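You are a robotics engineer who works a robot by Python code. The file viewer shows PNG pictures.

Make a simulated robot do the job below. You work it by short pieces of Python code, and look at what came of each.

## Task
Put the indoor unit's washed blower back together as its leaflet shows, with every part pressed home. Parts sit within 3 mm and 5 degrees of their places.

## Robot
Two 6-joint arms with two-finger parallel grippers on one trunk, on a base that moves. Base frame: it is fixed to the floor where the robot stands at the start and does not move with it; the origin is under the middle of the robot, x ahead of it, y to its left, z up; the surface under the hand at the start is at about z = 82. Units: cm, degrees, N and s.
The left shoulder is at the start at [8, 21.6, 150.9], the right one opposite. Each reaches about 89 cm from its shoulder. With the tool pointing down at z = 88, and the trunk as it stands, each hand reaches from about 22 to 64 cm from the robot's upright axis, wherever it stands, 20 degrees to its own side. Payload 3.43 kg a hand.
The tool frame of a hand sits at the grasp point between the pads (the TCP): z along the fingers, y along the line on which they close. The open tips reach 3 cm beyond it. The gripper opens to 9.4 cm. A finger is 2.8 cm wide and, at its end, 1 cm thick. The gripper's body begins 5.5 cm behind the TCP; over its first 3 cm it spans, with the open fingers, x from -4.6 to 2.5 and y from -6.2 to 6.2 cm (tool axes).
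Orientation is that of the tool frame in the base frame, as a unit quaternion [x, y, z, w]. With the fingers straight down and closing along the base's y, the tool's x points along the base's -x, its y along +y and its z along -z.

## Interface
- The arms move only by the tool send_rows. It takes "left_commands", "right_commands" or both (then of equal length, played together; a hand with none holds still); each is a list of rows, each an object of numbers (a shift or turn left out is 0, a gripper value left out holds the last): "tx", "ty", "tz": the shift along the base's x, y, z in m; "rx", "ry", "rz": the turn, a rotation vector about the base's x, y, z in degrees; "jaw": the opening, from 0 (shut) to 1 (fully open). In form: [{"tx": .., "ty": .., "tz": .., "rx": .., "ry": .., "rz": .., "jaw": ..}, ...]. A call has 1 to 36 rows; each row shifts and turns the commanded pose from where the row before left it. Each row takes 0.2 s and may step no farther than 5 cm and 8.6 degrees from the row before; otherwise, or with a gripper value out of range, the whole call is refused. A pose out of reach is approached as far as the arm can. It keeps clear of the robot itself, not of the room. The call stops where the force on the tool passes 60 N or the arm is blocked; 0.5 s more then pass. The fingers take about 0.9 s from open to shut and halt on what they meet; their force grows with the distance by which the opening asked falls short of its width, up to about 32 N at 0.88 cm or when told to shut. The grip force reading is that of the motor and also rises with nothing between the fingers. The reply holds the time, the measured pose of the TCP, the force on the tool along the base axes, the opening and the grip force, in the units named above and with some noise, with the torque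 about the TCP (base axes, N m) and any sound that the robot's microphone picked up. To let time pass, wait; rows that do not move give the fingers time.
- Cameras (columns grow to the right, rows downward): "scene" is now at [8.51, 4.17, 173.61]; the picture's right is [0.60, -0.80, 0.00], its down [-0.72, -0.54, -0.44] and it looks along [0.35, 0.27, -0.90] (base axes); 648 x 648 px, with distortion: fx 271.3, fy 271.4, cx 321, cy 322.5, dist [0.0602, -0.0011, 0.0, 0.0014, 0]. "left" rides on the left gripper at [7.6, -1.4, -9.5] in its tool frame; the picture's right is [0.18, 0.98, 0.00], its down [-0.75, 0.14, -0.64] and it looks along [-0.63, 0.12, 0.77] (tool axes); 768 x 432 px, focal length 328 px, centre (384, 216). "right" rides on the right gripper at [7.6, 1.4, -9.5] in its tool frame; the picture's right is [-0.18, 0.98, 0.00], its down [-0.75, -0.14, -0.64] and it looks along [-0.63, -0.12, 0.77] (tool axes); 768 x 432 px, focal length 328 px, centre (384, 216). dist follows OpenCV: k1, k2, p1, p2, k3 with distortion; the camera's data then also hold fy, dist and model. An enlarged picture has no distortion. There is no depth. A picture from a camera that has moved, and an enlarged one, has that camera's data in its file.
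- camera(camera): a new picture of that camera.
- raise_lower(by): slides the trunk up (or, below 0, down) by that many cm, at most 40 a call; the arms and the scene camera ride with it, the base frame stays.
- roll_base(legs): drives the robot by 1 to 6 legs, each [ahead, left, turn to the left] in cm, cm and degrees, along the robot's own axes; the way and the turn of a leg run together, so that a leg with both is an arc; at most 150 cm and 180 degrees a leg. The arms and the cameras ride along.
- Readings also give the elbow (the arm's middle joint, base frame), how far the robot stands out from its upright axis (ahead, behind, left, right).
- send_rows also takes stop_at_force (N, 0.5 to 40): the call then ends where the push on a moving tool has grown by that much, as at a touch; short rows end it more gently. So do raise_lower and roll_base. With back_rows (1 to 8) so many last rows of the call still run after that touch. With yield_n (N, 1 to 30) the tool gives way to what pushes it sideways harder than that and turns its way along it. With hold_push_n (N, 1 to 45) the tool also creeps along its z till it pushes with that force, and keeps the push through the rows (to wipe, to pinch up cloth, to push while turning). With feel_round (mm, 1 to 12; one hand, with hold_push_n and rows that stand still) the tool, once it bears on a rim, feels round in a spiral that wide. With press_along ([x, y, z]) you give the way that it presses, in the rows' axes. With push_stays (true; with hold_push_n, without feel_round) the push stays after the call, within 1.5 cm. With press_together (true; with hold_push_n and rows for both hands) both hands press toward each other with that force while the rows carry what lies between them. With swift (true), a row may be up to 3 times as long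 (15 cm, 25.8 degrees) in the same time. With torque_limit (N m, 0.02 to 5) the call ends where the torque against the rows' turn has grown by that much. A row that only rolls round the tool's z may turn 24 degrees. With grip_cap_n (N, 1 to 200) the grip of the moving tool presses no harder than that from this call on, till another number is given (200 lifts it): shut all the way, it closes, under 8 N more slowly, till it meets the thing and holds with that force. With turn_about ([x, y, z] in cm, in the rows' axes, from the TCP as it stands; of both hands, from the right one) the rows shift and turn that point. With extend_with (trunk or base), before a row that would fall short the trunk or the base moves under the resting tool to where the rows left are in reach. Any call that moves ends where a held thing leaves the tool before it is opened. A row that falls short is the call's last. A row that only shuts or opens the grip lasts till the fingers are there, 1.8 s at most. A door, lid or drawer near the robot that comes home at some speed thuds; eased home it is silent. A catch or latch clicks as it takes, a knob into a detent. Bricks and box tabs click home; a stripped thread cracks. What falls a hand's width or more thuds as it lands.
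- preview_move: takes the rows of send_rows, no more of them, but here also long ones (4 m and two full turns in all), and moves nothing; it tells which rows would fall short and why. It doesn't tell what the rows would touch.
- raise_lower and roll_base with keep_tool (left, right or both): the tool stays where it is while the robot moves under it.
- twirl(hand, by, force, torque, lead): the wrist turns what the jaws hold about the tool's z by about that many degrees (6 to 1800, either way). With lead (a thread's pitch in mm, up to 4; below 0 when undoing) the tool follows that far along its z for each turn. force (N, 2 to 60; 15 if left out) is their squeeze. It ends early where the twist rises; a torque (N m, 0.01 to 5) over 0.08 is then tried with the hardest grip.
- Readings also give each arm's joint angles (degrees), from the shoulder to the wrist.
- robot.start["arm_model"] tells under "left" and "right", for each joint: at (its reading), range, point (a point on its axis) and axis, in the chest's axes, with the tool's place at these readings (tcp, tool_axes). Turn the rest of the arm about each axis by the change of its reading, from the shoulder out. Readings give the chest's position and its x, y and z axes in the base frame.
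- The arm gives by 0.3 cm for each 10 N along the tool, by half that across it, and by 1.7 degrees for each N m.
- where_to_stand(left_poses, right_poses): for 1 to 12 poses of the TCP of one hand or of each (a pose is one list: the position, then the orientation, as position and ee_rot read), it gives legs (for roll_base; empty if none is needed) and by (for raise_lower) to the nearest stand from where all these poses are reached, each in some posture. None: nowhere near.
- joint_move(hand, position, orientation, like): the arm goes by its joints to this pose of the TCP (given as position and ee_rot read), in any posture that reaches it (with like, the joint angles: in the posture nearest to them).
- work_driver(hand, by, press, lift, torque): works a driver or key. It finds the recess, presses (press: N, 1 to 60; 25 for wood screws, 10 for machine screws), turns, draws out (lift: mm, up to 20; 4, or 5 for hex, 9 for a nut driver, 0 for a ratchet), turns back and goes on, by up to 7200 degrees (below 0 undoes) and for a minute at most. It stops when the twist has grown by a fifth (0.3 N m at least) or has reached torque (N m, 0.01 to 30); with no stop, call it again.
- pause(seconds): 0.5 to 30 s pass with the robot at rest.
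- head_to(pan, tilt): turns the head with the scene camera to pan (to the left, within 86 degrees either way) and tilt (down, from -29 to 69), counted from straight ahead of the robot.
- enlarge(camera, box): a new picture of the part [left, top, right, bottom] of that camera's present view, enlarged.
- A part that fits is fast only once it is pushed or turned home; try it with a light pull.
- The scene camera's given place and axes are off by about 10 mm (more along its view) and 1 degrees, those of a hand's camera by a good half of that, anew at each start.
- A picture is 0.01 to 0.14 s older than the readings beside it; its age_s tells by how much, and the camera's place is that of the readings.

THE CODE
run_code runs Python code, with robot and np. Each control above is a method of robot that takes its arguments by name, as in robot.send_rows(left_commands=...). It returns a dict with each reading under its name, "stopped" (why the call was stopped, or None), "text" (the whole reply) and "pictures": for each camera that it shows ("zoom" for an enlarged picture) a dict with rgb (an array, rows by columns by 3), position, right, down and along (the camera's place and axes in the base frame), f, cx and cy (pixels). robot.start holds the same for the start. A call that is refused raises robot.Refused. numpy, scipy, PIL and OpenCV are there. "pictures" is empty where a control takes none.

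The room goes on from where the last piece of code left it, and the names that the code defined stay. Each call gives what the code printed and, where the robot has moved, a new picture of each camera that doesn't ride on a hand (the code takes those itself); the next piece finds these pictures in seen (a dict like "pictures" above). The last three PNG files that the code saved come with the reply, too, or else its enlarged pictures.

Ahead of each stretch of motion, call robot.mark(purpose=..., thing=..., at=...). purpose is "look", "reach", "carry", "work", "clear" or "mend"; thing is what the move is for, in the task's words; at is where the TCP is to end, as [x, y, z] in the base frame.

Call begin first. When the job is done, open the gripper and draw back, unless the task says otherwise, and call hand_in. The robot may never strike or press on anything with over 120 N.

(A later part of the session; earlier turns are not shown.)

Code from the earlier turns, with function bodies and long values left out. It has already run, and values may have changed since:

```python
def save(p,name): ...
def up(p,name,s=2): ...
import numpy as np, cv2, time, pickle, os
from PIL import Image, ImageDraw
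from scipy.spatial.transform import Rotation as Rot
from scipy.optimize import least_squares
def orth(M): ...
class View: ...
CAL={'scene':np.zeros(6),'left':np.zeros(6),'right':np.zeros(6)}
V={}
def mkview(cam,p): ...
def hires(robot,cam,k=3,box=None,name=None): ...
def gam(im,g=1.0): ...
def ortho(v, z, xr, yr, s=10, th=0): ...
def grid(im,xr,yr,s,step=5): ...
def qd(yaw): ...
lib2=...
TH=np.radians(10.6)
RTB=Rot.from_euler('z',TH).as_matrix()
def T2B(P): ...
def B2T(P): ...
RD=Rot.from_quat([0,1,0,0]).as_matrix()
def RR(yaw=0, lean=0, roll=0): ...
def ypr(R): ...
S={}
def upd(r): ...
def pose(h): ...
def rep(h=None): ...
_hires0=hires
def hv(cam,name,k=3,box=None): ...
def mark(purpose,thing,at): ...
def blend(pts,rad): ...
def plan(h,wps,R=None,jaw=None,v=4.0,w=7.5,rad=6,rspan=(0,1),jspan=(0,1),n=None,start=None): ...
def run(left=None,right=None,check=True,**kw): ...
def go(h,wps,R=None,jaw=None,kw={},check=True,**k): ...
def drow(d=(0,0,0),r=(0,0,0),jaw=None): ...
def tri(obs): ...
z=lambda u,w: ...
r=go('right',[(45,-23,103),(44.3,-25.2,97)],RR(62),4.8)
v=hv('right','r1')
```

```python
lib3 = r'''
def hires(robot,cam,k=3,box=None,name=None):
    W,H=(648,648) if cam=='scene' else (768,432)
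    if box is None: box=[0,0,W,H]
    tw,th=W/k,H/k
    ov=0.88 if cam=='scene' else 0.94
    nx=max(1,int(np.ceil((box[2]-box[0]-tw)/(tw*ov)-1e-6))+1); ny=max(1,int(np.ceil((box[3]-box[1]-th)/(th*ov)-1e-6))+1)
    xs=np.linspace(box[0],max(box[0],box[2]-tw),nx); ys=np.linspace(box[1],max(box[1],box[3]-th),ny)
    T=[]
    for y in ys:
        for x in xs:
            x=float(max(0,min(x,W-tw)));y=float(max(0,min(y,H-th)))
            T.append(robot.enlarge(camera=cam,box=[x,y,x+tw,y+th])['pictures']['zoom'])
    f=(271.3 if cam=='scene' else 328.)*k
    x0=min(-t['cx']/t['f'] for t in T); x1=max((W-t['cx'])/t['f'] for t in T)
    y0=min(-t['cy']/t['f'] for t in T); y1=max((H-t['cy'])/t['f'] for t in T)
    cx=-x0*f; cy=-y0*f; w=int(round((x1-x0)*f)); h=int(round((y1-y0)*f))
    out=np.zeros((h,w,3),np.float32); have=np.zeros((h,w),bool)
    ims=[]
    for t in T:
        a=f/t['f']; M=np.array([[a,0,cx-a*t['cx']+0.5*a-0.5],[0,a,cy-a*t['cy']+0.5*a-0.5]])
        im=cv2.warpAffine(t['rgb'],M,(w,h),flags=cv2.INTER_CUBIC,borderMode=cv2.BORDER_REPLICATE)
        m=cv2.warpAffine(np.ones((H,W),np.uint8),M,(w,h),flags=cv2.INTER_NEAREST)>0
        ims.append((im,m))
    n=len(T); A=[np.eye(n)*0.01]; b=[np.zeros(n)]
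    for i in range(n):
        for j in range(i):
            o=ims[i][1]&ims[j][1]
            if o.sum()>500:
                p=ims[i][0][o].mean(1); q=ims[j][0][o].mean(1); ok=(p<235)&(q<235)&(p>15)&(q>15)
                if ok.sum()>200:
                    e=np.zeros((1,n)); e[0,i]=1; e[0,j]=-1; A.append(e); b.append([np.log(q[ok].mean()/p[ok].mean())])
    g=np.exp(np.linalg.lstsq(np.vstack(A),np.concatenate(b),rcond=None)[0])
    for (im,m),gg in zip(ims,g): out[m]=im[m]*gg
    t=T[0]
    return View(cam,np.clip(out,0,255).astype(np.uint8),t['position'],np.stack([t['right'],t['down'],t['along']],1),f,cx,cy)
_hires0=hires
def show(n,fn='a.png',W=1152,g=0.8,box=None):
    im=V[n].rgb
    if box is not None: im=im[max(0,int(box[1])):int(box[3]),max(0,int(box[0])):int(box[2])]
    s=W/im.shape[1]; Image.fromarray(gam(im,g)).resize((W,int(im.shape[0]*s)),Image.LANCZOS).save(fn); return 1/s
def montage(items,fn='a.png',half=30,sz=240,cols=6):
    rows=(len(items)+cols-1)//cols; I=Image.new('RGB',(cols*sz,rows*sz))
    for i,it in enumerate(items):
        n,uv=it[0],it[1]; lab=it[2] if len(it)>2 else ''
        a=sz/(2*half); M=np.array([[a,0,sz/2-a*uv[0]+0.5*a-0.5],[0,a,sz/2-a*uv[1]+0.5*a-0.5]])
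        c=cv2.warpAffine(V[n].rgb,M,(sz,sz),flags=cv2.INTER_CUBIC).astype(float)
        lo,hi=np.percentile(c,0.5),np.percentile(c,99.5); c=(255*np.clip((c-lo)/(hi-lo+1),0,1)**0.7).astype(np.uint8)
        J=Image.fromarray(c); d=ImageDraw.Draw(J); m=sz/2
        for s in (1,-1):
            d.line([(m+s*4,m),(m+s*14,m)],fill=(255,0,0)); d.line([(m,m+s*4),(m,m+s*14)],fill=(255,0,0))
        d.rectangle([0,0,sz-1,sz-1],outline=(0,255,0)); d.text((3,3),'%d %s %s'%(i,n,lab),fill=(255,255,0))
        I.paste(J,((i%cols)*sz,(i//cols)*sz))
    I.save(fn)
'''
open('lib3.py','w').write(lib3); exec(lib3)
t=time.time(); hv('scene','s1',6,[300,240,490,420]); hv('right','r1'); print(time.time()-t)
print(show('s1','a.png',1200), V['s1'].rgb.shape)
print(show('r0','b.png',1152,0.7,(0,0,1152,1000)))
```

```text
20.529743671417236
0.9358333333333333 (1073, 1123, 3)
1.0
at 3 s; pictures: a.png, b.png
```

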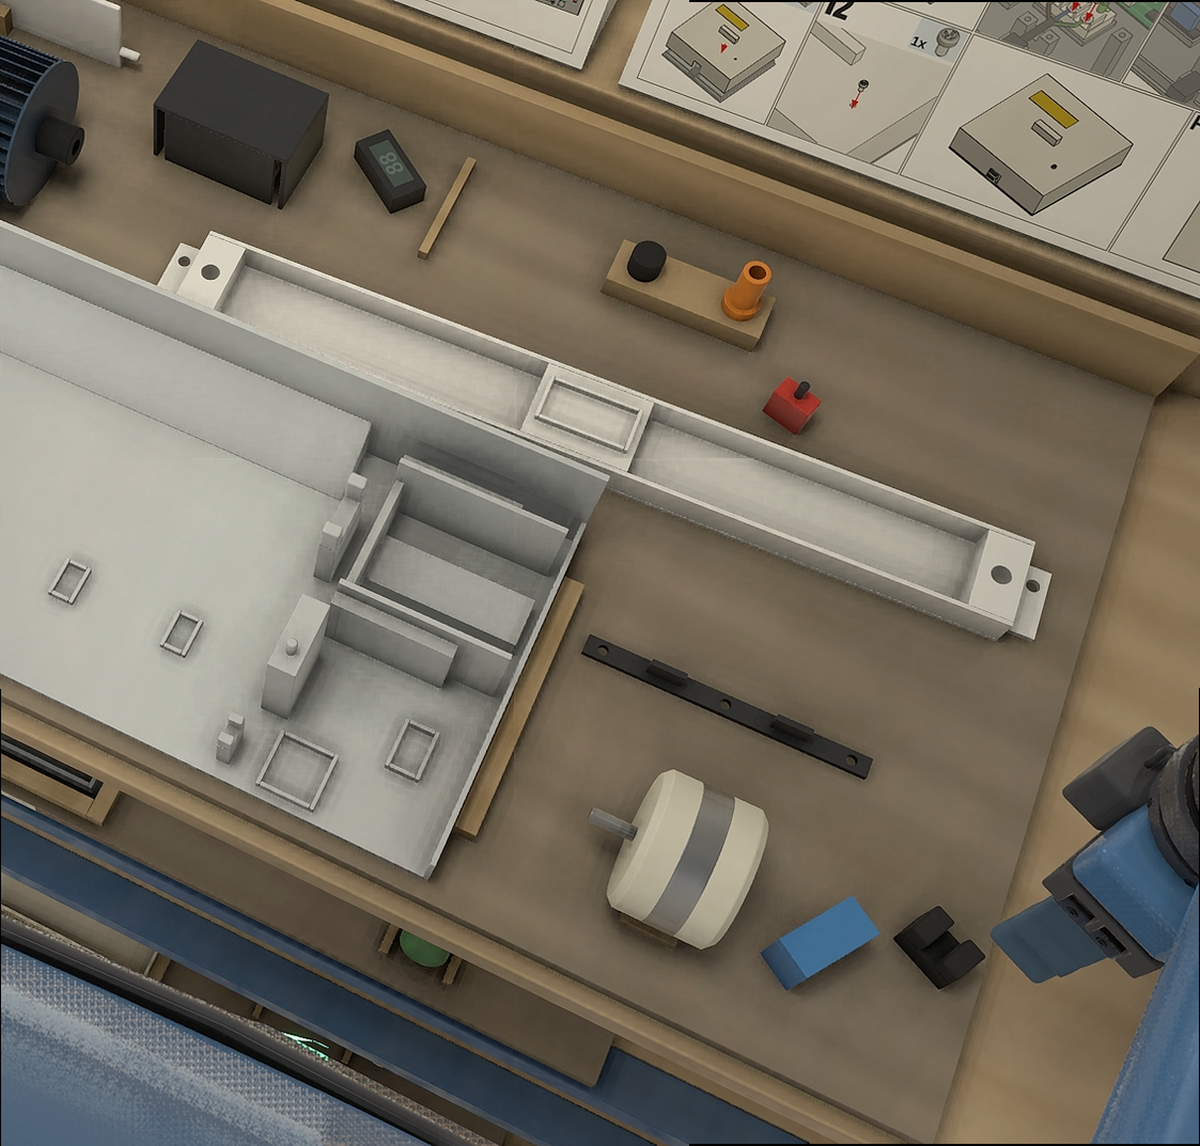

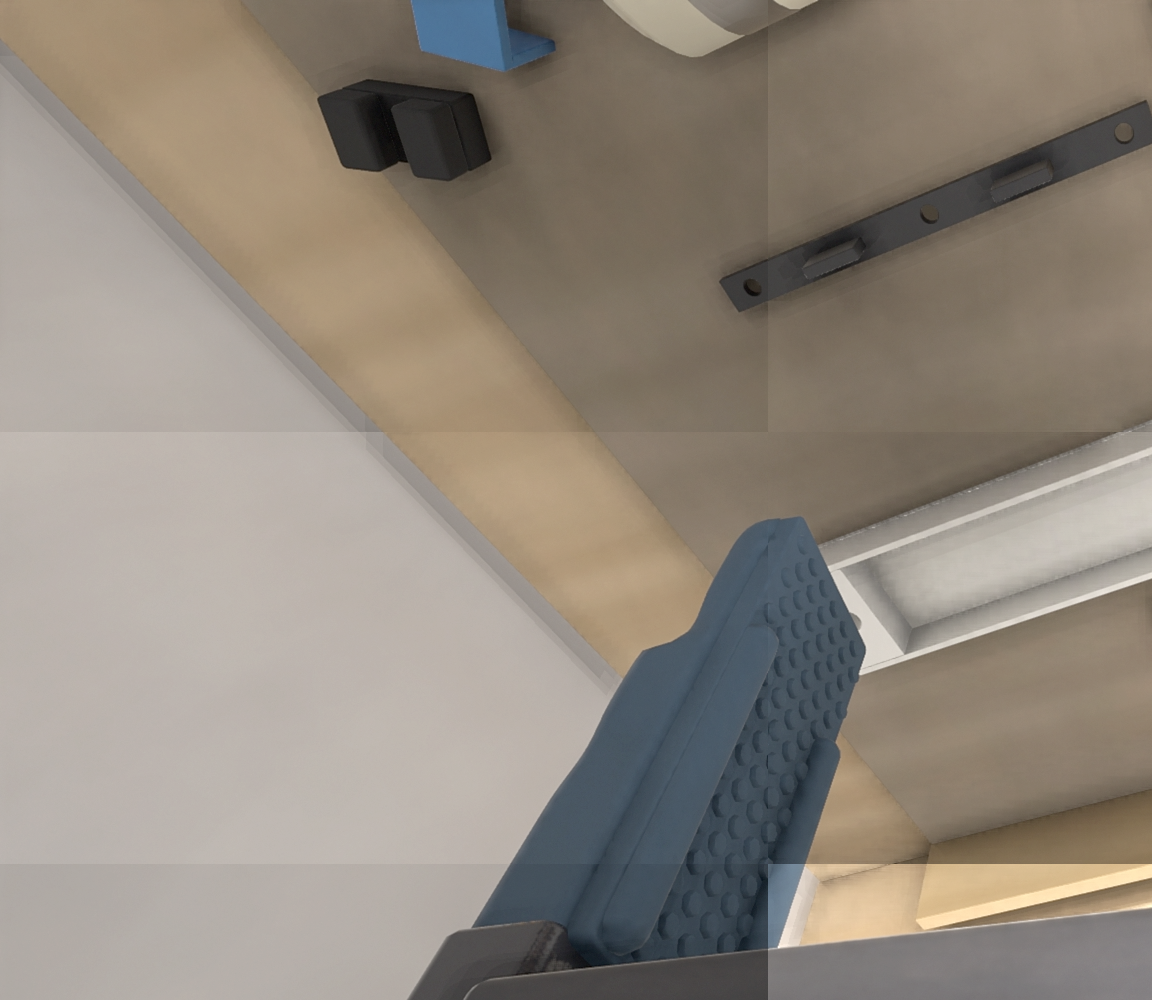

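```python
lib4 = r'''
from scipy.ndimage import map_coordinates
def Rz(a): return Rot.from_euler('z',a,degrees=True).as_matrix()
def BX(x0,x1,y0,y1,z0,z1,e='all'): return ('box',np.array([(x0+x1)/2,(y0+y1)/2,(z0+z1)/2]),np.abs([x1-x0,y1-y0,z1-z0])/2,np.eye(3),e)
def CY(a,b,r,e='all'): return ('cyl',np.array(a,float),np.array(b,float),r,e)
def CI(c,r,n=(0,0,1)): return ('cir',np.array(c,float),np.array(n,float),r)
def SG(a,b): return ('seg',np.array(a,float),np.array(b,float))
def XF(pr,t,R):
    o=[]; t=np.asarray(t,float)
    for p in pr:
        if p[0]=='box': o.append(('box',R@p[1]+t,p[2],R@p[3],p[4]))
        elif p[0]=='cyl': o.append(('cyl',R@p[1]+t,R@p[2]+t,p[3],p[4]))
        elif p[0]=='cir': o.append(('cir',R@p[1]+t,R@p[2],p[3]))
        else: o.append(('seg',R@p[1]+t,R@p[2]+t))
    return o
_E=[]
for ax in range(3):
    o=[i for i in range(3) if i!=ax]
    for s0 in (-1,1):
        for s1 in (-1,1):
            a=np.zeros(3);a[o[0]]=s0;a[o[1]]=s1;b=a.copy();a[ax]=-1;b[ax]=1;_E.append((a,b))
_EA=np.array([e[0] for e in _E]);_EB=np.array([e[1] for e in _E])
def perp(n):
    n=n/np.linalg.norm(n); a=np.cross(n,[0.31,0.12,0.94] if abs(n[2])<0.8 else [1,0,0]); a/=np.linalg.norm(a); return n,a,np.cross(n,a)
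def curves(pr,eye):
    C=[]
    for p in pr:
        if p[0]=='box':
            if p[4]=='none': continue
            A=(_EA*p[2])@p[3].T+p[1]; B=(_EB*p[2])@p[3].T+p[1]
            for i in range(12):
                top=_EA[i,2]>0 and _EB[i,2]>0; bot=_EA[i,2]<0 and _EB[i,2]<0
                if p[4]=='top' and not top: continue
                if p[4]=='nobot' and bot: continue
                if p[4]=='notop' and top: continue
                if p[4]=='vert' and (top or bot): continue
                C.append(('s',A[i],B[i]))
        elif p[0]=='seg': C.append(('s',p[1],p[2]))
        elif p[0]=='cir':
            n,a,b=perp(p[2]); C.append(('c',p[1],a*p[3],b*p[3]))
        else:
            if p[4]=='none': continue
            n,a,b=perp(p[2]-p[1]); r=p[3]
            if p[4] in('all',): C.append(('c',p[1],a*r,b*r))
            if p[4] in('all','nobot'): C.append(('c',p[2],a*r,b*r))
            e=eye-p[1]; e=e-n*(e@n); D=np.linalg.norm(e); e=e/D; q=np.cross(n,e); c=min(r/D,0.99); s=np.sqrt(1-c*c)
            for sg in (1,-1):
                o=r*(c*e+sg*s*q); C.append(('s',p[1]+o,p[2]+o))
    return C
def cpts(c,t):
    t=t[:,None]
    if c[0]=='s': return c[1]+(c[2]-c[1])*t
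    return c[1]+c[2]*np.cos(2*np.pi*t)+c[3]*np.sin(2*np.pi*t)
def hidden(P,eye,pr,eps=0.03):
    H=np.zeros(len(P),bool); D=eye-P
    for p in pr:
        if p[0]=='box':
            o=(P-p[1])@p[3]; d=D@p[3]; d=np.where(abs(d)<1e-9,1e-9,d); h=np.maximum(p[2]-eps,1e-3)
            t0=(-h-o)/d; t1=(h-o)/d; lo=np.minimum(t0,t1).max(1); hi=np.maximum(t0,t1).min(1)
            H|=(lo<hi)&(hi>0)&(lo<1)
        elif p[0]=='cyl':
            n=p[2]-p[1]; L=np.linalg.norm(n); n=n/L; o=P-p[1]; oa=o@n; da=D@n; da=np.where(abs(da)<1e-9,1e-9,da)
            op=o-oa[:,None]*n; dp=D-da[:,None]*n; a=(dp**2).sum(1)+1e-12; b=(op*dp).sum(1); c=(op**2).sum(1)-(p[3]-eps)**2; disc=b*b-a*c
            sq=np.sqrt(np.maximum(disc,0)); t0=(eps-oa)/da; t1=(L-eps-oa)/da
            lo=np.maximum((-b-sq)/a,np.minimum(t0,t1)); hi=np.minimum((-b+sq)/a,np.maximum(t0,t1))
            H|=(disc>0)&(lo<hi)&(hi>0)&(lo<1)
    return H
def gripper(v,m=0.15):
    if v.cam=='scene': return []
    w=v.w/2; g=[BX(-4.6,2.5+m,-6.6,6.6,-9,-5.5+m,'none'),BX(-4.6,3.2,-6.6,6.6,-25,-8.5,'none')]
    for s in (1,-1):
        g+=[BX(-1.4-m,1.4+m,s*(w-0.02),s*(w+1.0+m),0,3+m,'none'),BX(-1.4-m,1.4+m,s*(w-0.02),s*(w+1.7+m),-5.5,1,'none'),BX(-1.6-m,1.6+m,s*(w),s*(w+2.3+m),-5.5,-3.5,'none')]
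    return XF(g,*v.tool)
def samples(v,pr,occ=(),step=5,trim=0.12):
    eye=v.pose()[0]; C=curves(pr,eye); sol=list(pr)+list(occ)+gripper(v); out=[]
    H,W=v.rgb.shape[:2]
    for i,c in enumerate(C):
        tt=np.linspace(0,1,9); Q=cpts(c,tt)
        if (v.depth(Q)<2).any(): 
            tt=np.linspace(0,1,300); L=1500
        else: L=np.linalg.norm(np.diff(v.proj(Q),axis=0),axis=1).sum()
        n=int(np.clip(L/step,2,150)); t=(np.arange(n)+0.5)/n
        if c[0]=='s':
            l3=np.linalg.norm(c[2]-c[1]); a=min(0.3,trim/max(l3,1e-3)); t=a+t*(1-2*a)
        P=cpts(c,t); uv=v.proj(P); tg=v.proj(cpts(c,t+1e-4))-uv; tg/=np.linalg.norm(tg,axis=1,keepdims=True)+1e-12
        ok=(v.depth(P)>2)&(uv[:,0]>6)&(uv[:,0]<W-6)&(uv[:,1]>6)&(uv[:,1]<H-6)
        if ok.any(): ok[ok]=~hidden(P[ok],eye,sol)
        if ok.any(): out.append((i,t[ok],uv[ok],tg[ok]))
    return out
def logim(v):
    if not hasattr(v,'lg'): v.lg=cv2.GaussianBlur(np.log(v.rgb.astype(np.float32)+20),(0,0),0.8)
    return v.lg
def search(v,uv,tg,rng,gmin):
    L=logim(v); nr=np.stack([-tg[:,1],tg[:,0]],1); s=np.arange(-rng-1,rng+1.01,0.5)
    pr=0
    for o in (-2,0,2):
        q=(uv[:,None]+tg[:,None]*o+nr[:,None]*s[None,:,None]-0.5).astype(np.float32)
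        pr=pr+cv2.remap(L,q[...,0],q[...,1],cv2.INTER_LINEAR,borderMode=cv2.BORDER_REPLICATE)/3
    g=np.linalg.norm(pr[:,2:]-pr[:,:-2],axis=2)/1.732; s=s[1:-1]
    pk=np.zeros_like(g,bool); pk[:,1:-1]=(g[:,1:-1]>=g[:,:-2])&(g[:,1:-1]>g[:,2:])
    sc=np.where(pk,np.minimum(g,0.12)**0.7*np.exp(-0.5*(s/(0.6*rng))**2),0); j=np.clip(sc.argmax(1),1,len(s)-2); i=np.arange(len(j))
    a,b,c=g[i,j-1],g[i,j],g[i,j+1]; off=s[j]+0.5*np.clip(0.5*(a-c)/(a-2*b+c-1e-9),-0.5,0.5)
    w=np.clip((b-gmin)/gmin,0,1)*(sc.max(1)>0)
    return uv+nr*off[:,None],nr,w
def fit(model,P,free,views,rngs=(12,8,5,3,3),gmin=0.012,occ=(),cal=(),prior={},verbose=True,pts=None):
    # model(P,view)->prims ; free: names ; cal: cameras whose mounts are freed ; prior: name->(mean,sd)
    P=dict(P); vs=[V[n] for n in views]
    def setx(x):
        for k,a in zip(free,x): P[k]=a
        for i,c in enumerate(cal): CAL[c]=np.array(x[len(free)+6*i:len(free)+6*i+6])
    x=np.r_[[P[k] for k in free],np.concatenate([CAL[c] for c in cal]) if cal else []]
    for rng in rngs:
        M=[]
        for v in vs:
            m=[]
            for i,t,uv,tg in samples(v,model(P,v),occ):
                q,nr,w=search(v,uv,tg,rng*v.f/984,gmin); k=w>0
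                if k.any(): m.append((i,t[k],q[k],nr[k],w[k]/max(1,np.sqrt(k.sum()/12))))
            if m: M.append((v,m,np.concatenate([a[2] for a in m]),np.concatenate([a[3] for a in m]),np.concatenate([a[4] for a in m])))
        def res(x,split=False):
            setx(x); R=[]
            for v,m,q,nr,w in M:
                C=curves(model(P,v),v.pose()[0]); X=np.concatenate([cpts(C[a[0]],a[1]) for a in m])
                e=((v.proj(X)-q)*nr).sum(1)*984/v.f; sc=max(1.0,rng/4)
                R.append(e if split else np.sign(e)*np.sqrt(np.log1p((e/sc)**2))*w*sc)
            if split: return R
            R.append([(P[k]-a)/b*3 for k,(a,b) in prior.items()])
            for c in cal: R.append(CAL[c]/0.6*1.5)
            if pts is not None: R.append(pts(P))
            R.append(1e-2*(x-x0))
            return np.concatenate(R)
        x0=x.copy(); o=least_squares(res,x,method='lm',max_nfev=12*(len(x)+1)); x=o.x; setx(x)
    if verbose:
        sd=np.sqrt(np.diag(np.linalg.pinv(o.jac.T@o.jac)))*2
        print(' '.join('%s=%.2f(%.2f)'%(k,P[k],s) for k,s in zip(free,sd)))
        for c in cal: print(c,CAL[c],sd[len(free)+6*cal.index(c):][:6])
        print('  '+' '.join('%s:n%d med%.2f'%(m[0].name,len(e),np.median(abs(e))) for m,e in zip(M,res(x,True))))
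    return P
def over(items,fn='a.png',W=700,g=0.7,pad=25,cols=None,occ=()):
    ims=[]
    for it in items:
        n,pr=it[0],it[1]; v=V[n]; sm=samples(v,pr,occ,step=3,trim=0)
        U=np.concatenate([s[2] for s in sm]) if sm else np.array([[0,0],v.rgb.shape[1::-1]])
        if len(it)>2: 
            c=v.proj(it[2]); h=it[3]*v.f/v.depth(it[2]); lo=c-h; hi=c+h
        else: lo=U.min(0)-pad; hi=U.max(0)+pad
        a=W/max(hi-lo); sz=np.maximum(((hi-lo)*a).astype(int),10)
        M=np.array([[a,0,-a*lo[0]+0.5*a-0.5],[0,a,-a*lo[1]+0.5*a-0.5]])
        c=cv2.warpAffine(v.rgb if a>0.8 else cv2.GaussianBlur(v.rgb,(0,0),0.45/a),M,tuple(int(s) for s in sz),flags=cv2.INTER_CUBIC)
        J=Image.fromarray(gam(c,g)); d=ImageDraw.Draw(J)
        if sm:
            for u in (U-lo)*a-0.5: d.ellipse([u[0]-0.6,u[1]-0.6,u[0]+0.6,u[1]+0.6],fill=(255,0,0))
        d.text((3,3),'%s lo=(%.0f,%.0f) x%.3f'%(n,lo[0],lo[1],a),fill=(0,255,0)); ims.append(J)
    cols=cols or len(ims); rows=[ims[i:i+cols] for i in range(0,len(ims),cols)]
    I=Image.new('RGB',(max(sum(j.width for j in r) for r in rows),sum(max(j.height for j in r) for r in rows))); y=0
    for r in rows:
        x=0
        for j in r: I.paste(j,(x,y)); x+=j.width
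        y+=max(j.height for j in r)
    I.save(fn)
'''
open('lib4.py','w').write(lib4); exec(lib4)
k=0.9358333
PT={'hA':{'r0':(753,287),'r1':(1108,656),'s1':(852*k,760*k)},
 'hB':{'r0':(930,214),'r1':(1236,776),'s1':(726*k,704*k)},
 'railb':{'r0':(932,844),'r1':(352,862),'s1':(1155*k,396*k)},
 'railt':{'r0':(917,921),'r1':(260,990)},
 'tabc':{'r0':(815,882),'r1':(97,740)},
 'le1':{'r0':(720,281),'r1':(1104,622),'s1':(866*k,779*k)},
 'le2':{'r0':(740,311),'r1':(1074,640),'s1':(873*k,760*k)},
 'ptab':{'r1':(667,747),'s1':(1033*k,586*k)},
 'hC':{'r0':(1124,132),'s1':(602*k,650*k)},
}
items=[(n,uv,p) for p,o in PT.items() for n,uv in o.items()]
montage(items,sz=200,cols=8,half=20)
for p,o in PT.items(): print(p,*tri(list(o.items())))
```

```text
hA [ 52.321 -17.711  84.474] [0.603 0.317 0.842]
hB [ 52.443 -10.881  84.361] [0.53  0.264 0.699]
railb [ 82.472 -27.402  83.224] [0.566 0.929 1.365]
railt [ 81.247 -26.619  88.512] [0.022 0.022]
tabc [ 82.402 -35.121  82.822] [0.204 0.204]
le1 [ 51.713 -18.696  84.325] [0.585 0.369 0.85 ]
le2 [ 52.863 -18.717  84.308] [0.597 0.385 0.889]
ptab [ 66.087 -23.864  84.925] [0.934 0.934]
hC [52.081 -3.83  85.9  ] [0.404 0.404]
at 3 s; pictures: a.png
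```

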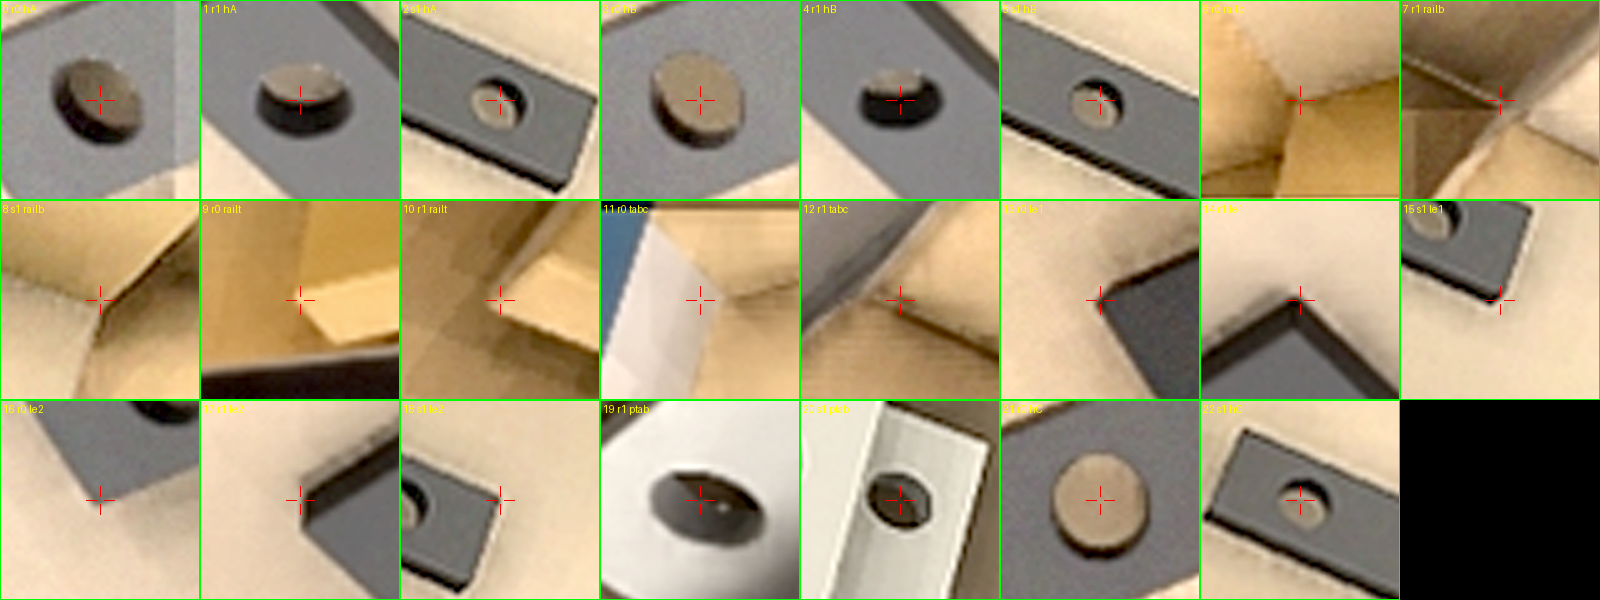

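```python
G={'r0':{'t-+':(803,517),'t--':(866,650),'t++':(1436,415),'t+-':(1436,560),'s1':(502,1075),'s2':(731,1053),'s3':(1344,996),'s4':(1625,969)},
   'r1':{'t-+':(935,497),'t--':(983,625),'t++':(1290,437),'t+-':(1292,560)},
   'l0':{'t-+':(818,329),'t--':(821,510),'t++':(1490,451),'t+-':(1426,598),'s1':(522,857),'s2':(851,894),'s3':(1559,972),'s4':(1816,1002)}}
print([(V[n].cx,V[n].cy) for n in G])
items=[(n,uv,p) for n,o in G.items() for p,uv in o.items()]
montage(items,sz=220,cols=7,half=55)
```

```text
[(1152.0, 648.0), (1152.0, 648.0), (1152.0, 648.0)]
at 3 s; pictures: a.png
```

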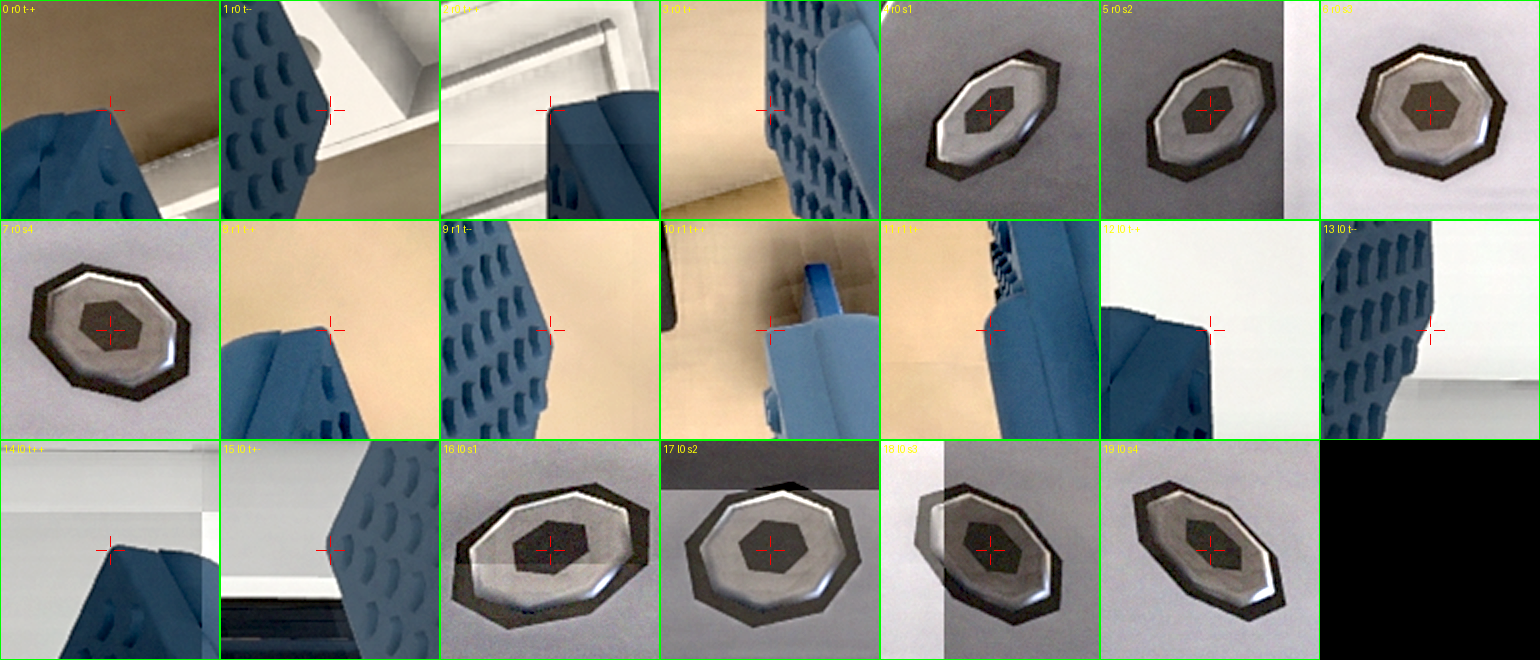

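```python
G={'r0':{'t-+':(803,515.5),'t--':(865.5,651),'t++':(1435,413),'t+-':(1433,572),'s1':(501.5,1075),'s2':(730,1052.5),'s3':(1344,994.5),'s4':(1625,967)},
   'r1':{'t-+':(933.5,494.5),'t--':(984.5,631),'t++':(1287,436)},
   'l0':{'t-+':(817.5,328),'t--':(823,500),'t++':(1491.5,448),'t+-':(1423.5,597),'s1':(522,855.5),'s2':(852.5,892.5),'s3':(1560,970.5),'s4':(1817.5,1001)}}
def adj(p,n,d): PT[p][n]=(PT[p][n][0]+d[0],PT[p][n][1]+d[1])
for p,n,d in [('hA','r0',(-.6,.4)),('hA','r1',(.8,0)),('hA','s1',(0,.4)),('hB','r0',(-.6,0)),('hB','r1',(.2,-.2)),('hB','s1',(-.3,.3)),('railb','r0',(-.8,.6)),('railb','r1',(0,.8)),('railb','s1',(.4,2.5)),('railt','r0',(-.4,-.8)),('railt','r1',(0,2.5)),('le1','r0',(0,.4)),('le1','r1',(-1.4,5.2)),('le1','s1',(-.8,-.8)),('le2','r0',(0,.8)),('le2','r1',(.4,5)),('le2','s1',(-.6,.3)),('ptab','r1',(1.4,1.8)),('hC','r0',(0,1.2)),('hC','s1',(.8,.8)),('tabc','r0',(5,-.4))]: adj(p,n,d)
PT.pop('tabc')
GP=dict(a=1.35,e=0.0,zt=3.0,xs=2.5,zs=-6.2,b=2.0,c=4.0)
def gpt(k,w,g):
    if k[0]=='t': return np.array([g['a']*(1 if k[2]=='+' else -1),(w/2+g['e'])*(1 if k[1]=='+' else -1),g['zt']])
    return np.array([g['xs'],{'1':-g['c'],'2':-g['b'],'3':g['b'],'4':g['c']}[k[1]],g['zs']])
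def gres(g):
    R=[]
    for n,o in G.items():
        v=V[n]
        for k,uv in o.items():
            X=v.tool[0]+v.tool[1]@gpt(k,v.w,g); R+=list((v.proj(X)-uv)/(2.5 if k[0]=='t' else 1.0))
    R+=[(g['a']-1.35)/0.1,g['e']/0.1,(g['zt']-3)/0.05,(g['xs']-2.5)/0.1]
    return R
def ba(PT,cams=('scene','left','right')):
    names=list(PT); gk=list(GP)
    x0=np.r_[np.concatenate([CAL[c] for c in cams]),[GP[k] for k in gk],np.concatenate([tri(list(PT[p].items()))[0] for p in names])]
    nc=6*len(cams)
    def res(x):
        for i,c in enumerate(cams): CAL[c]=x[6*i:6*i+6].copy()
        GP.update(zip(gk,x[nc:nc+len(gk)])); X=x[nc+len(gk):].reshape(-1,3)
        R=gres(GP)
        for c in cams: R+=list(CAL[c]/(1.2 if c=='scene' else 0.6))
        for p,Xp in zip(names,X):
            for n,uv in PT[p].items(): R+=list((V[n].proj(Xp)-uv)/1.2)
        return np.array(R)
    o=least_squares(res,x0,loss='soft_l1'); r=res(o.x); sd=np.sqrt(np.diag(np.linalg.pinv(o.jac.T@o.jac)))
    for i,c in enumerate(cams): print(c,CAL[c],sd[6*i:6*i+6])
    print({k:round(a,2) for k,a in GP.items()}); print(np.array(gres(GP)).round(1))
    X=dict(zip(names,o.x[nc+len(gk):].reshape(-1,3)))
    for p in names: print(p,X[p].round(2),{n:(V[n].proj(X[p])-uv).round(1).tolist() for n,uv in PT[p].items()})
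    return X
X=ba(PT)
```

```text
scene [-0.585  0.12   0.56  -0.219 -0.688  0.334] [0.827 0.781 0.792 0.509 0.513 0.33 ]
left [ 0.084  0.445  0.032 -0.172  0.058 -0.175] [0.032 0.074 0.212 0.268 0.143 0.08 ]
right [ 0.518 -0.441 -0.777  0.169  0.127 -0.195] [0.038 0.07  0.226 0.24  0.148 0.095]
{'a': np.float64(1.38), 'e': np.float64(0.07), 'zt': np.float64(3.0), 'xs': np.float64(2.49), 'zs': np.float64(-6.47), 'b': np.float64(2.12), 'c': np.float64(3.86)}
[ 0.9 -0.4  1.9 -0.5  1.3 -0.9  2.  -1.9  0.6 -0.1 -0.4  0.5 -0.5 -0.4  0.4 -0.  -3.1  3.6 -2.2  4.5 -3.   3.9  0.2 -0.2  0.1  0.8 -0.6 -0.4 -0.7 -0.3  0.2
 -0.1 -0.2 -0.1 -0.3  1.1  0.4 -0.4  0.3  0.7  0.  -0.1]
hA [ 51.84 -16.98  83.27] {'r0': [-0.0, -0.3], 'r1': [-0.4, 0.2], 's1': [-0.2, 0.2]}
hB [51.91 -9.96 83.22] {'r0': [0.0, -0.2], 'r1': [-0.5, 0.3], 's1': [-0.2, 0.5]}
railb [ 81.93 -26.75  82.63] {'r0': [-0.0, 0.3], 'r1': [0.3, -0.1], 's1': [0.4, -0.1]}
railt [ 81.94 -26.57  88.07] {'r0': [-0.3, 6.9], 'r1': [0.5, -0.5]}
le1 [ 51.27 -17.95  83.21] {'r0': [0.2, -0.4], 'r1': [0.0, 0.0], 's1': [0.7, -0.3]}
le2 [ 52.41 -17.96  83.21] {'r0': [-0.2, -0.6], 'r1': [-0.3, -0.0], 's1': [-0.1, -0.8]}
ptab [ 66.23 -23.07  83.22] {'r1': [-0.4, 0.2], 's1': [-0.7, 0.5]}
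hC [51.99 -2.92 83.12] {'r0': [-0.0, 0.0], 's1': [-0.0, -0.0]}
at 3 s; pictures: none, as the robot has not moved
```

```python
lib5 = r'''
def mount(h):
    s=-1 if h=='left' else 1; az=np.radians(10.62)*s; t=np.radians(39.95)
    rad=np.array([np.cos(az),np.sin(az),0]); al=-rad*np.sin(t)+np.array([0,0,np.cos(t)]); ri=np.array([-np.sin(az),np.cos(az),0])
    return np.array([7.63,1.42*s,-9.54]),np.stack([ri,np.cross(al,ri),al],1)
def toolof(h,pos,R):
    m,M=mount(h); Rt=R@M.T; return pos-Rt@m,Rt
def rpose(h): return B2T(S[h+'_position']), RTB.T@Rot.from_quat(S[h+'_ee_rot']).as_matrix()
def pose(h):
    v=mkview(h,robot.camera(camera=h)['pictures'][h]); return toolof(h,B2T(v.pos0),RTB.T@v.R0)
def rep(h=None):
    for g in ([h] if h else ['left','right']):
        p,R=rpose(g); print(g,'p',p.round(2),'ypr',ypr(R).round(2),'F',B2T(S[g+'_force']).round(1),'M',B2T(S[g+'_moment']).round(2),'w',S[g+'_width'],'gf',S[g+'_gripper_force'])
    ex=[l for l in S['text'].split('\n') if not any(l.startswith(k) for k in ('left_','right_','time','trunk travel','robot x','stands out','chest ','head pan','left joints allow','right joints allow'))]
    print('t',S['time'],'stopped',S['stopped'],ex)
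def hv(cam,name,k=3,box=None):
    last=None
    for i in range(8):
        p=robot.camera(camera=cam)['pictures'][cam]; q=np.r_[p['position'],p['along']*50]
        if last is not None and np.abs(q-last).max()<1e-6: break
        last=q; time.sleep(0.3)
    v=_hires0(robot,cam,k,box); v.pos0=B2T(v.pos0); v.R0=RTB.T@v.R0
    if cam!='scene':
        v.tool=toolof(cam,v.pos0,v.R0); v.w=S[cam+'_width']; print(name,'tool',v.tool[0].round(2),ypr(v.tool[1]).round(2),'tries',i)
    v.name=name; V[name]=v; return v
'''
open('lib5.py','w').write(lib5); exec(lib5)
for n in ['r0','r1','l0']:
    v=V[n]; old=v.tool; v.tool=toolof(v.cam,v.pos0,v.R0); print(n,old[0],v.tool[0],ypr(old[1]),ypr(v.tool[1]))
for i in range(3): p,R=pose('right'); print(p,ypr(R))
p,R=pose('left'); print(p,ypr(R))
PT.pop('railt')
X=ba(PT)
```

```text
r0 [ 53.092  -2.794 108.15 ] [ 53.051  -2.943 108.21 ] [-10.486   0.115   0.114] [-10.566   0.155   0.01 ]
r1 [ 44.278 -25.317  96.95 ] [ 44.224 -25.391  96.892] [62.154  0.136  0.185] [62.136  0.133  0.234]
l0 [ 46.002  44.182 105.89 ] [ 45.976  44.119 105.875] [-10.485  -0.      0.   ] [-10.572  -0.025  -0.059]
[ 44.224 -25.391  96.892] [62.136  0.133  0.234]
[ 44.224 -25.391  96.892] [62.136  0.133  0.234]
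[ 44.224 -25.391  96.892] [62.136  0.133  0.234]
[ 45.995  44.125 105.844] [-10.572  -0.034  -0.067]
scene [-0.414  0.097  0.613 -0.293 -0.733  0.171] [0.789 0.775 0.746 0.502 0.501 0.316]
left [ 0.017  0.417  0.052 -0.133  0.026 -0.154] [0.028 0.061 0.144 0.238 0.129 0.078]
right [ 0.374 -0.419 -0.81   0.141  0.266 -0.301] [0.034 0.063 0.151 0.213 0.124 0.085]
{'a': np.float64(1.37), 'e': np.float64(0.07), 'zt': np.float64(3.0), 'xs': np.float64(2.42), 'zs': np.float64(-6.41), 'b': np.float64(2.14), 'c': np.float64(3.9)}
[-0.5 -0.   0.3 -0.3  0.1  0.3  0.6 -1.2 -0.  -0.1 -0.   0.4  0.1 -0.5 -0.1  0.1 -0.  -0.1  0.2  0.9  0.1  0.6  0.2 -0.2  0.1  0.6 -0.2 -0.2 -0.3 -0.3  0.
 -0.1  0.  -0.1 -0.2  1.1  0.2 -0.5  0.2  0.7  0.  -0.8]
hA [ 51.85 -17.05  83.38] {'r0': [-0.0, -0.0], 'r1': [-0.1, 0.1], 's1': [-0.2, 0.2]}
hB [ 51.91 -10.04  83.32] {'r0': [0.0, 0.1], 'r1': [-0.1, 0.1], 's1': [-0.1, 0.4]}
railb [ 81.92 -26.71  82.73] {'r0': [0.0, -0.0], 'r1': [0.2, -0.0], 's1': [0.4, -0.1]}
le1 [ 51.29 -18.01  83.31] {'r0': [0.2, -0.0], 'r1': [0.3, -0.1], 's1': [0.7, -0.2]}
le2 [ 52.43 -18.02  83.31] {'r0': [-0.2, -0.2], 'r1': [-0.1, -0.1], 's1': [-0.0, -0.8]}
ptab [ 66.24 -23.09  83.32] {'r1': [-0.4, 0.2], 's1': [-0.7, 0.5]}
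hC [51.96 -3.01 83.23] {'r0': [-0.0, 0.0], 's1': [-0.1, -0.0]}
at 3 s; pictures: none, as the robot has not moved
```

```python
def m_block(P):
    L,W,h,h0,g=P['bL'],P['bW'],P['bH'],P['bH0'],P['bG']
    return [BX(-L/2,L/2,-W/2,W/2,0,h0),BX(-L/2,-g/2,-W/2,W/2,h0,h),BX(g/2,L/2,-W/2,W/2,h0,h)]
def m_cap(P):
    L,W,h,t=P['cL'],P['cW'],P['cH'],P['cT']
    return [BX(-L/2,L/2,-W/2,W/2,h-t,h),BX(-L/2,-L/2+t,-W/2,W/2,0,h-t,'notop'),BX(L/2-t,L/2,-W/2,W/2,0,h-t,'notop')]
def m_link(P):
    L,W,t,p,r=P['kL'],P['kW'],P['kT'],P['kP'],P['kR']
    o=[BX(-W/2,W/2,-L/2,L/2,0,t)]+[CI((0,y*p,t),r) for y in(-1,0,1)]
    for s in (-1,1): o.append(BX(-P['kt']/2,P['kt']/2,s*p/2-P['kl']/2,s*p/2+P['kl']/2,t,P['kh']))
    return o
def at(pr,P,k,z): return XF(pr,(P[k+'x'],P[k+'y'],z),Rz(P[k+'a']))
zf=lambda u,w:((90+u/12)*3,(w/12)*3)
print(V['r0'].hit([zf(390,317),zf(810,372),zf(885,637)],83), tri([('r0',zf(935,285)),('s1',(852*k,897*k))]),tri([('r0',zf(602,200)),('s1',(879*k,932*k))]))
print(V['s1'].hit(np.array([(852,897),(879,932),(803,978),(776,943)])*k,85.9))
P=dict(zb=83.0,bL=3.2,bW=1.9,bH=2.4,bH0=1.3,bG=0.9,bx=44.2,by=-24.1,ba=62,cL=4.8,cW=2.0,cH=2.9,cT=0.3,cx=41.8,cy=-18.8,ca=-34,
       kL=16,kW=1.15,kT=0.3,kP=7.0,kR=0.27,kt=0.4,kl=2.0,kh=1.3,kx=51.91,ky=-10.03,ka=-0.5)
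mod=lambda P,v: at(m_block(P),P,'b',P['zb'])+at(m_cap(P),P,'c',P['zb'])+at(m_link(P),P,'k',P['zb'])
over([(n,mod(P,0)) for n in ['r0','r1','s1']],W=530)
```

```text
[[ 42.167 -24.611  83.   ]
 [ 43.631 -21.832  83.   ]
 [ 45.347 -22.739  83.   ]] (array([ 43.637, -18.534,  86.166]), array([0.034, 0.034])) (array([ 42.427, -20.156,  86.432]), array([0.027, 0.027]))
[[ 43.718 -18.572  85.9  ]
 [ 42.612 -20.276  85.9  ]
 [ 38.743 -17.597  85.9  ]
 [ 39.802 -15.887  85.9  ]]
at 3 s; pictures: a.png
```

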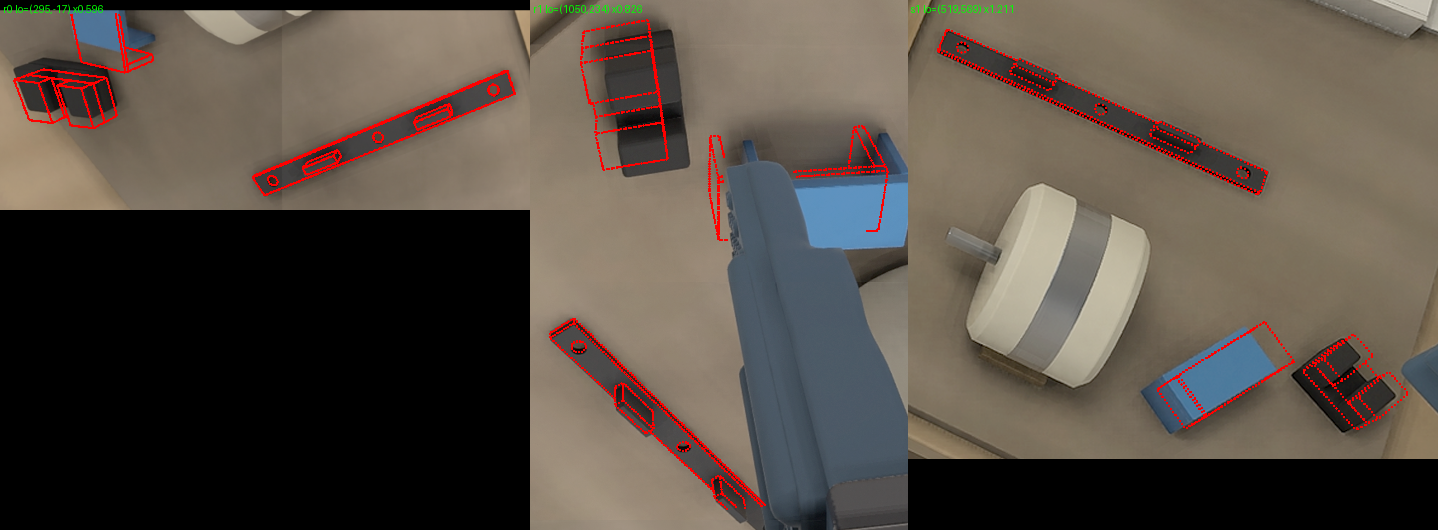

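```python
P.update(bx=43.76,by=-23.67,ba=62,cx=41.2,cy=-18.07,ca=-34,cH=3.2,kh=1.45)
t=time.time()
P=fit(mod,P,['bx','by','ba','cx','cy','ca','kx','ky','ka'],['r0','r1','s1'],rngs=(10,6))
P=fit(mod,P,list(P),['r0','r1','s1'],rngs=(6,4,3)); print(time.time()-t)
over([(n,at(m_block(P),P,'b',P['zb'])+at(m_cap(P),P,'c',P['zb'])) for n in ['r0','r1','s1']],W=530,g=0.55)
```

```text
bx=43.74(0.00) by=-23.69(0.01) ba=62.17(0.24) cx=41.10(0.01) cy=-18.07(0.01) ca=-35.37(0.37) kx=51.93(0.01) ky=-10.01(0.01) ka=-0.28(0.07)
  r0:n745 med1.05 r1:n610 med0.95 s1:n513 med0.58
zb=83.04(0.02) bL=3.19(0.02) bW=1.97(0.01) bH=2.46(0.03) bH0=1.41(0.03) bG=0.92(0.02) bx=43.77(0.01) by=-23.65(0.01) ba=62.10(0.21) cL=4.60(0.03) cW=2.20(0.02) cH=3.28(0.03) cT=0.27(0.02) cx=41.16(0.01) cy=-18.07(0.01) ca=-34.18(0.39) kL=16.04(0.02) kW=1.19(0.02) kT=0.32(0.03) kP=7.02(0.02) kR=0.30(0.01) kt=0.38(0.01) kl=1.95(0.03) kh=1.51(0.03) kx=51.90(0.01) ky=-10.02(0.01) ka=-0.36(0.07)
  r0:n747 med0.35 r1:n558 med0.42 s1:n520 med0.25
20.049094915390015
at 3 s; pictures: a.png
```

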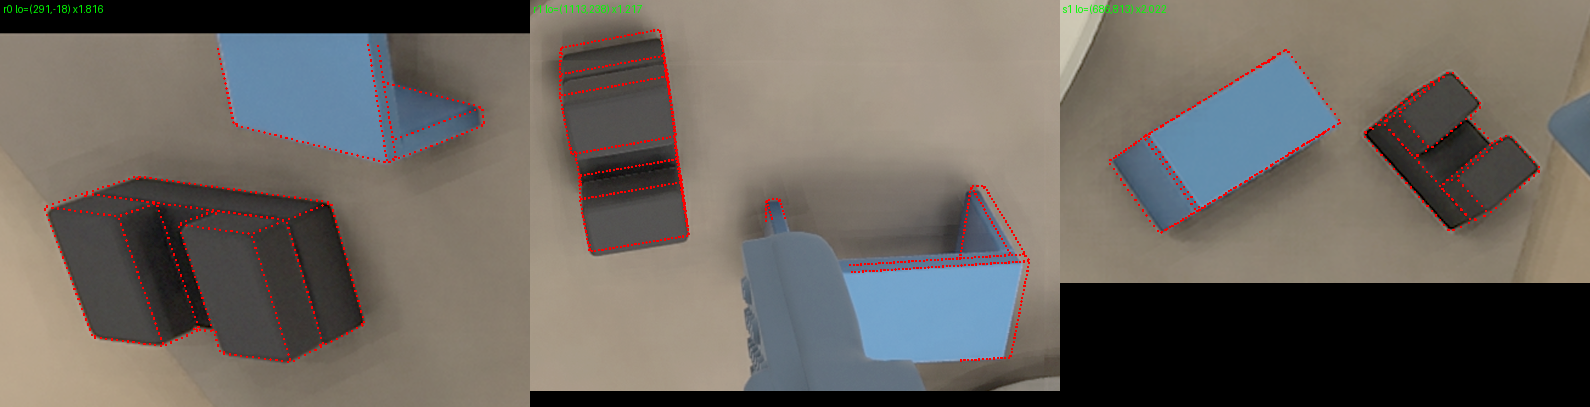

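```python
hv('left','l1',6,[520,0,768,200]); print(show('l1','a.png',1200,0.9),V['l1'].rgb.shape)
```

```text
l1 tool [ 46.    44.12 105.84] [-10.57  -0.03  -0.07] tries 1
1.24 (1200, 1488, 3)
at 3 s; pictures: a.png
```

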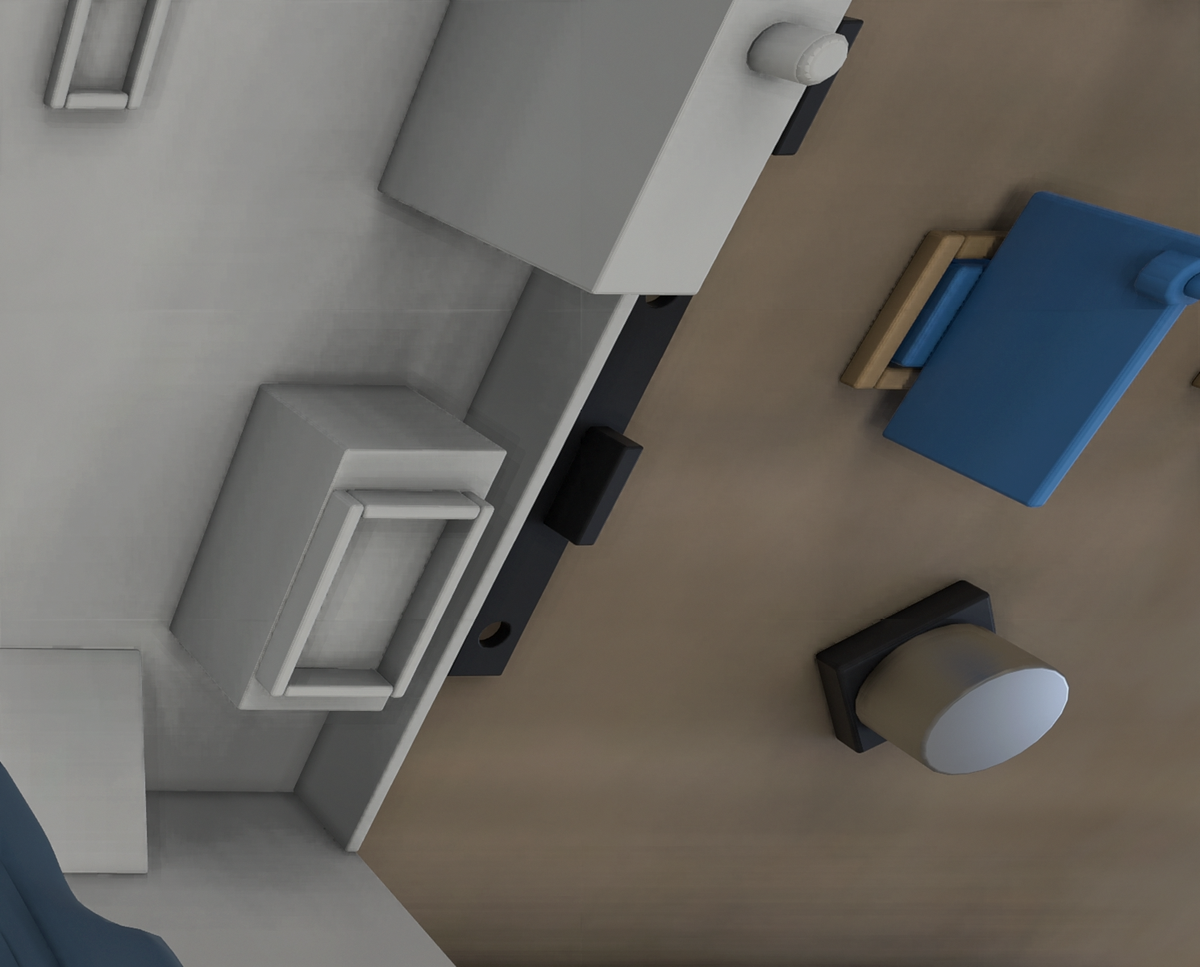

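```python
def vert(n,uv,xy):
    p,d=V[n].ray(uv); t=((np.array(xy[:2])-p[:2])@d[:2])/(d[:2]@d[:2]); return p+t*d
k=1.24; v=V['l1']; U=lambda *a: np.array(a)*k
b=v.hit(U((262,385),(405,385),(172,630),(381,190),(295,792)),83.35); print(b)
t=vert('l1',U(345,450),b[0]); print('ped top',t, vert('l1',U(240,708),b[2]), 'pillar',vert('l1',U(594,292),b[3]),'wall',vert('l1',U(347,848),b[4]))
print(v.hit(U((345,450),(505,451),(385,708),(240,708),(335,489),(257,678)),t[2]))
rb=v.hit(U(335,489),t[2]); rt=vert('l1',U(352,503),rb); print(rt); print(v.hit(U((352,503),(493,507),(398,697),(272,696)),rt[2]))
```

```text
[[48.669 62.19  83.35 ]
 [48.658 64.996 83.35 ]
 [53.825 62.173 83.35 ]
 [45.221 63.066 83.35 ]
 [57.862 66.42  83.35 ]]
ped top [48.71  62.167 86.821] [53.846 62.155 86.84 ] pillar [45.256 63.053 89.864] wall [57.831 66.447 85.787]
[[48.71  62.167 86.821]
 [48.717 65.05  86.821]
 [53.843 65.074 86.821]
 [53.856 62.167 86.821]
 [49.418 62.275 86.821]
 [53.197 62.262 86.821]]
[49.424 62.271 87.475]
[[49.424 62.271 87.475]
 [49.487 64.834 87.475]
 [53.258 64.751 87.475]
 [53.247 62.287 87.475]]
at 3 s; pictures: none, as the robot has not moved
```

```python
mark('reach','bearing block',(43.77,-23.65,86.95))
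r=go('right',[(43.77,-23.65,92),(43.77,-23.65,86.95)],RR(62.1),3.3,v=3,rad=3)
hv('right','r2',3,[180,40,620,330])
mb=lambda P,v: at(m_block(P),P,'b',P['zb'])
over([('r2',mb(P,0))],W=700,pad=120,g=0.55)
```

```text
right p [ 43.89 -23.5   87.11] ypr [61.67 -0.16 -0.02] F [ 0.1 -0.3  0.2] M [-0.   -0.02 -0.03] w 3.79 gf 0.4
t 5.5 stopped None []
r2 tool [ 43.87 -23.55  86.95] [61.88 -0.16 -0.05] tries 1
at 6 s; pictures: scene, a.png
```

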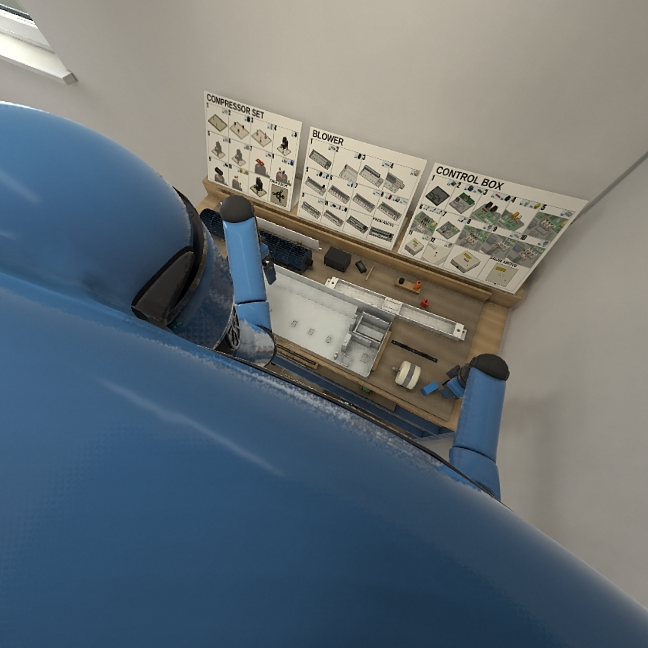

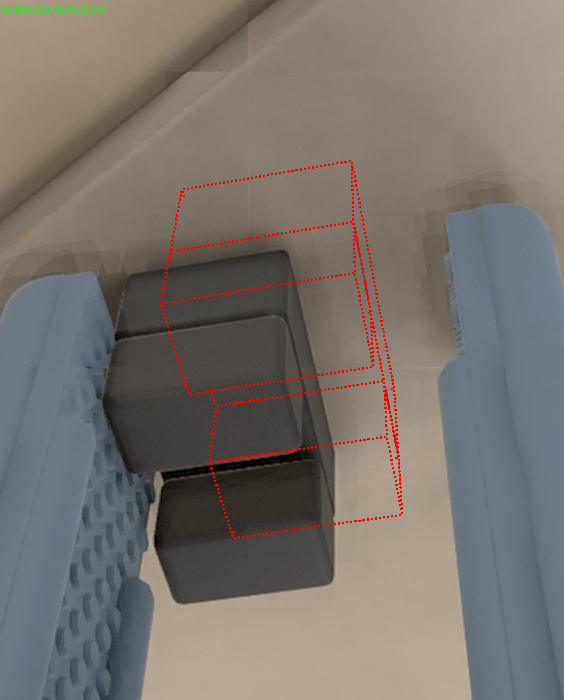

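```python
hv('right','r2',3); hv('scene','s2',6,[390,320,498,428])
over([('r2',mod(P,0))],W=1000,pad=120,g=0.55)
over([('s2',mod(P,0)),('r1',mod(P,0))],'b.png',W=700,pad=60,g=0.55)
```

```text
r2 tool [ 43.87 -23.55  86.95] [61.88 -0.16 -0.05] tries 1
at 6 s; pictures: a.png, b.png
```

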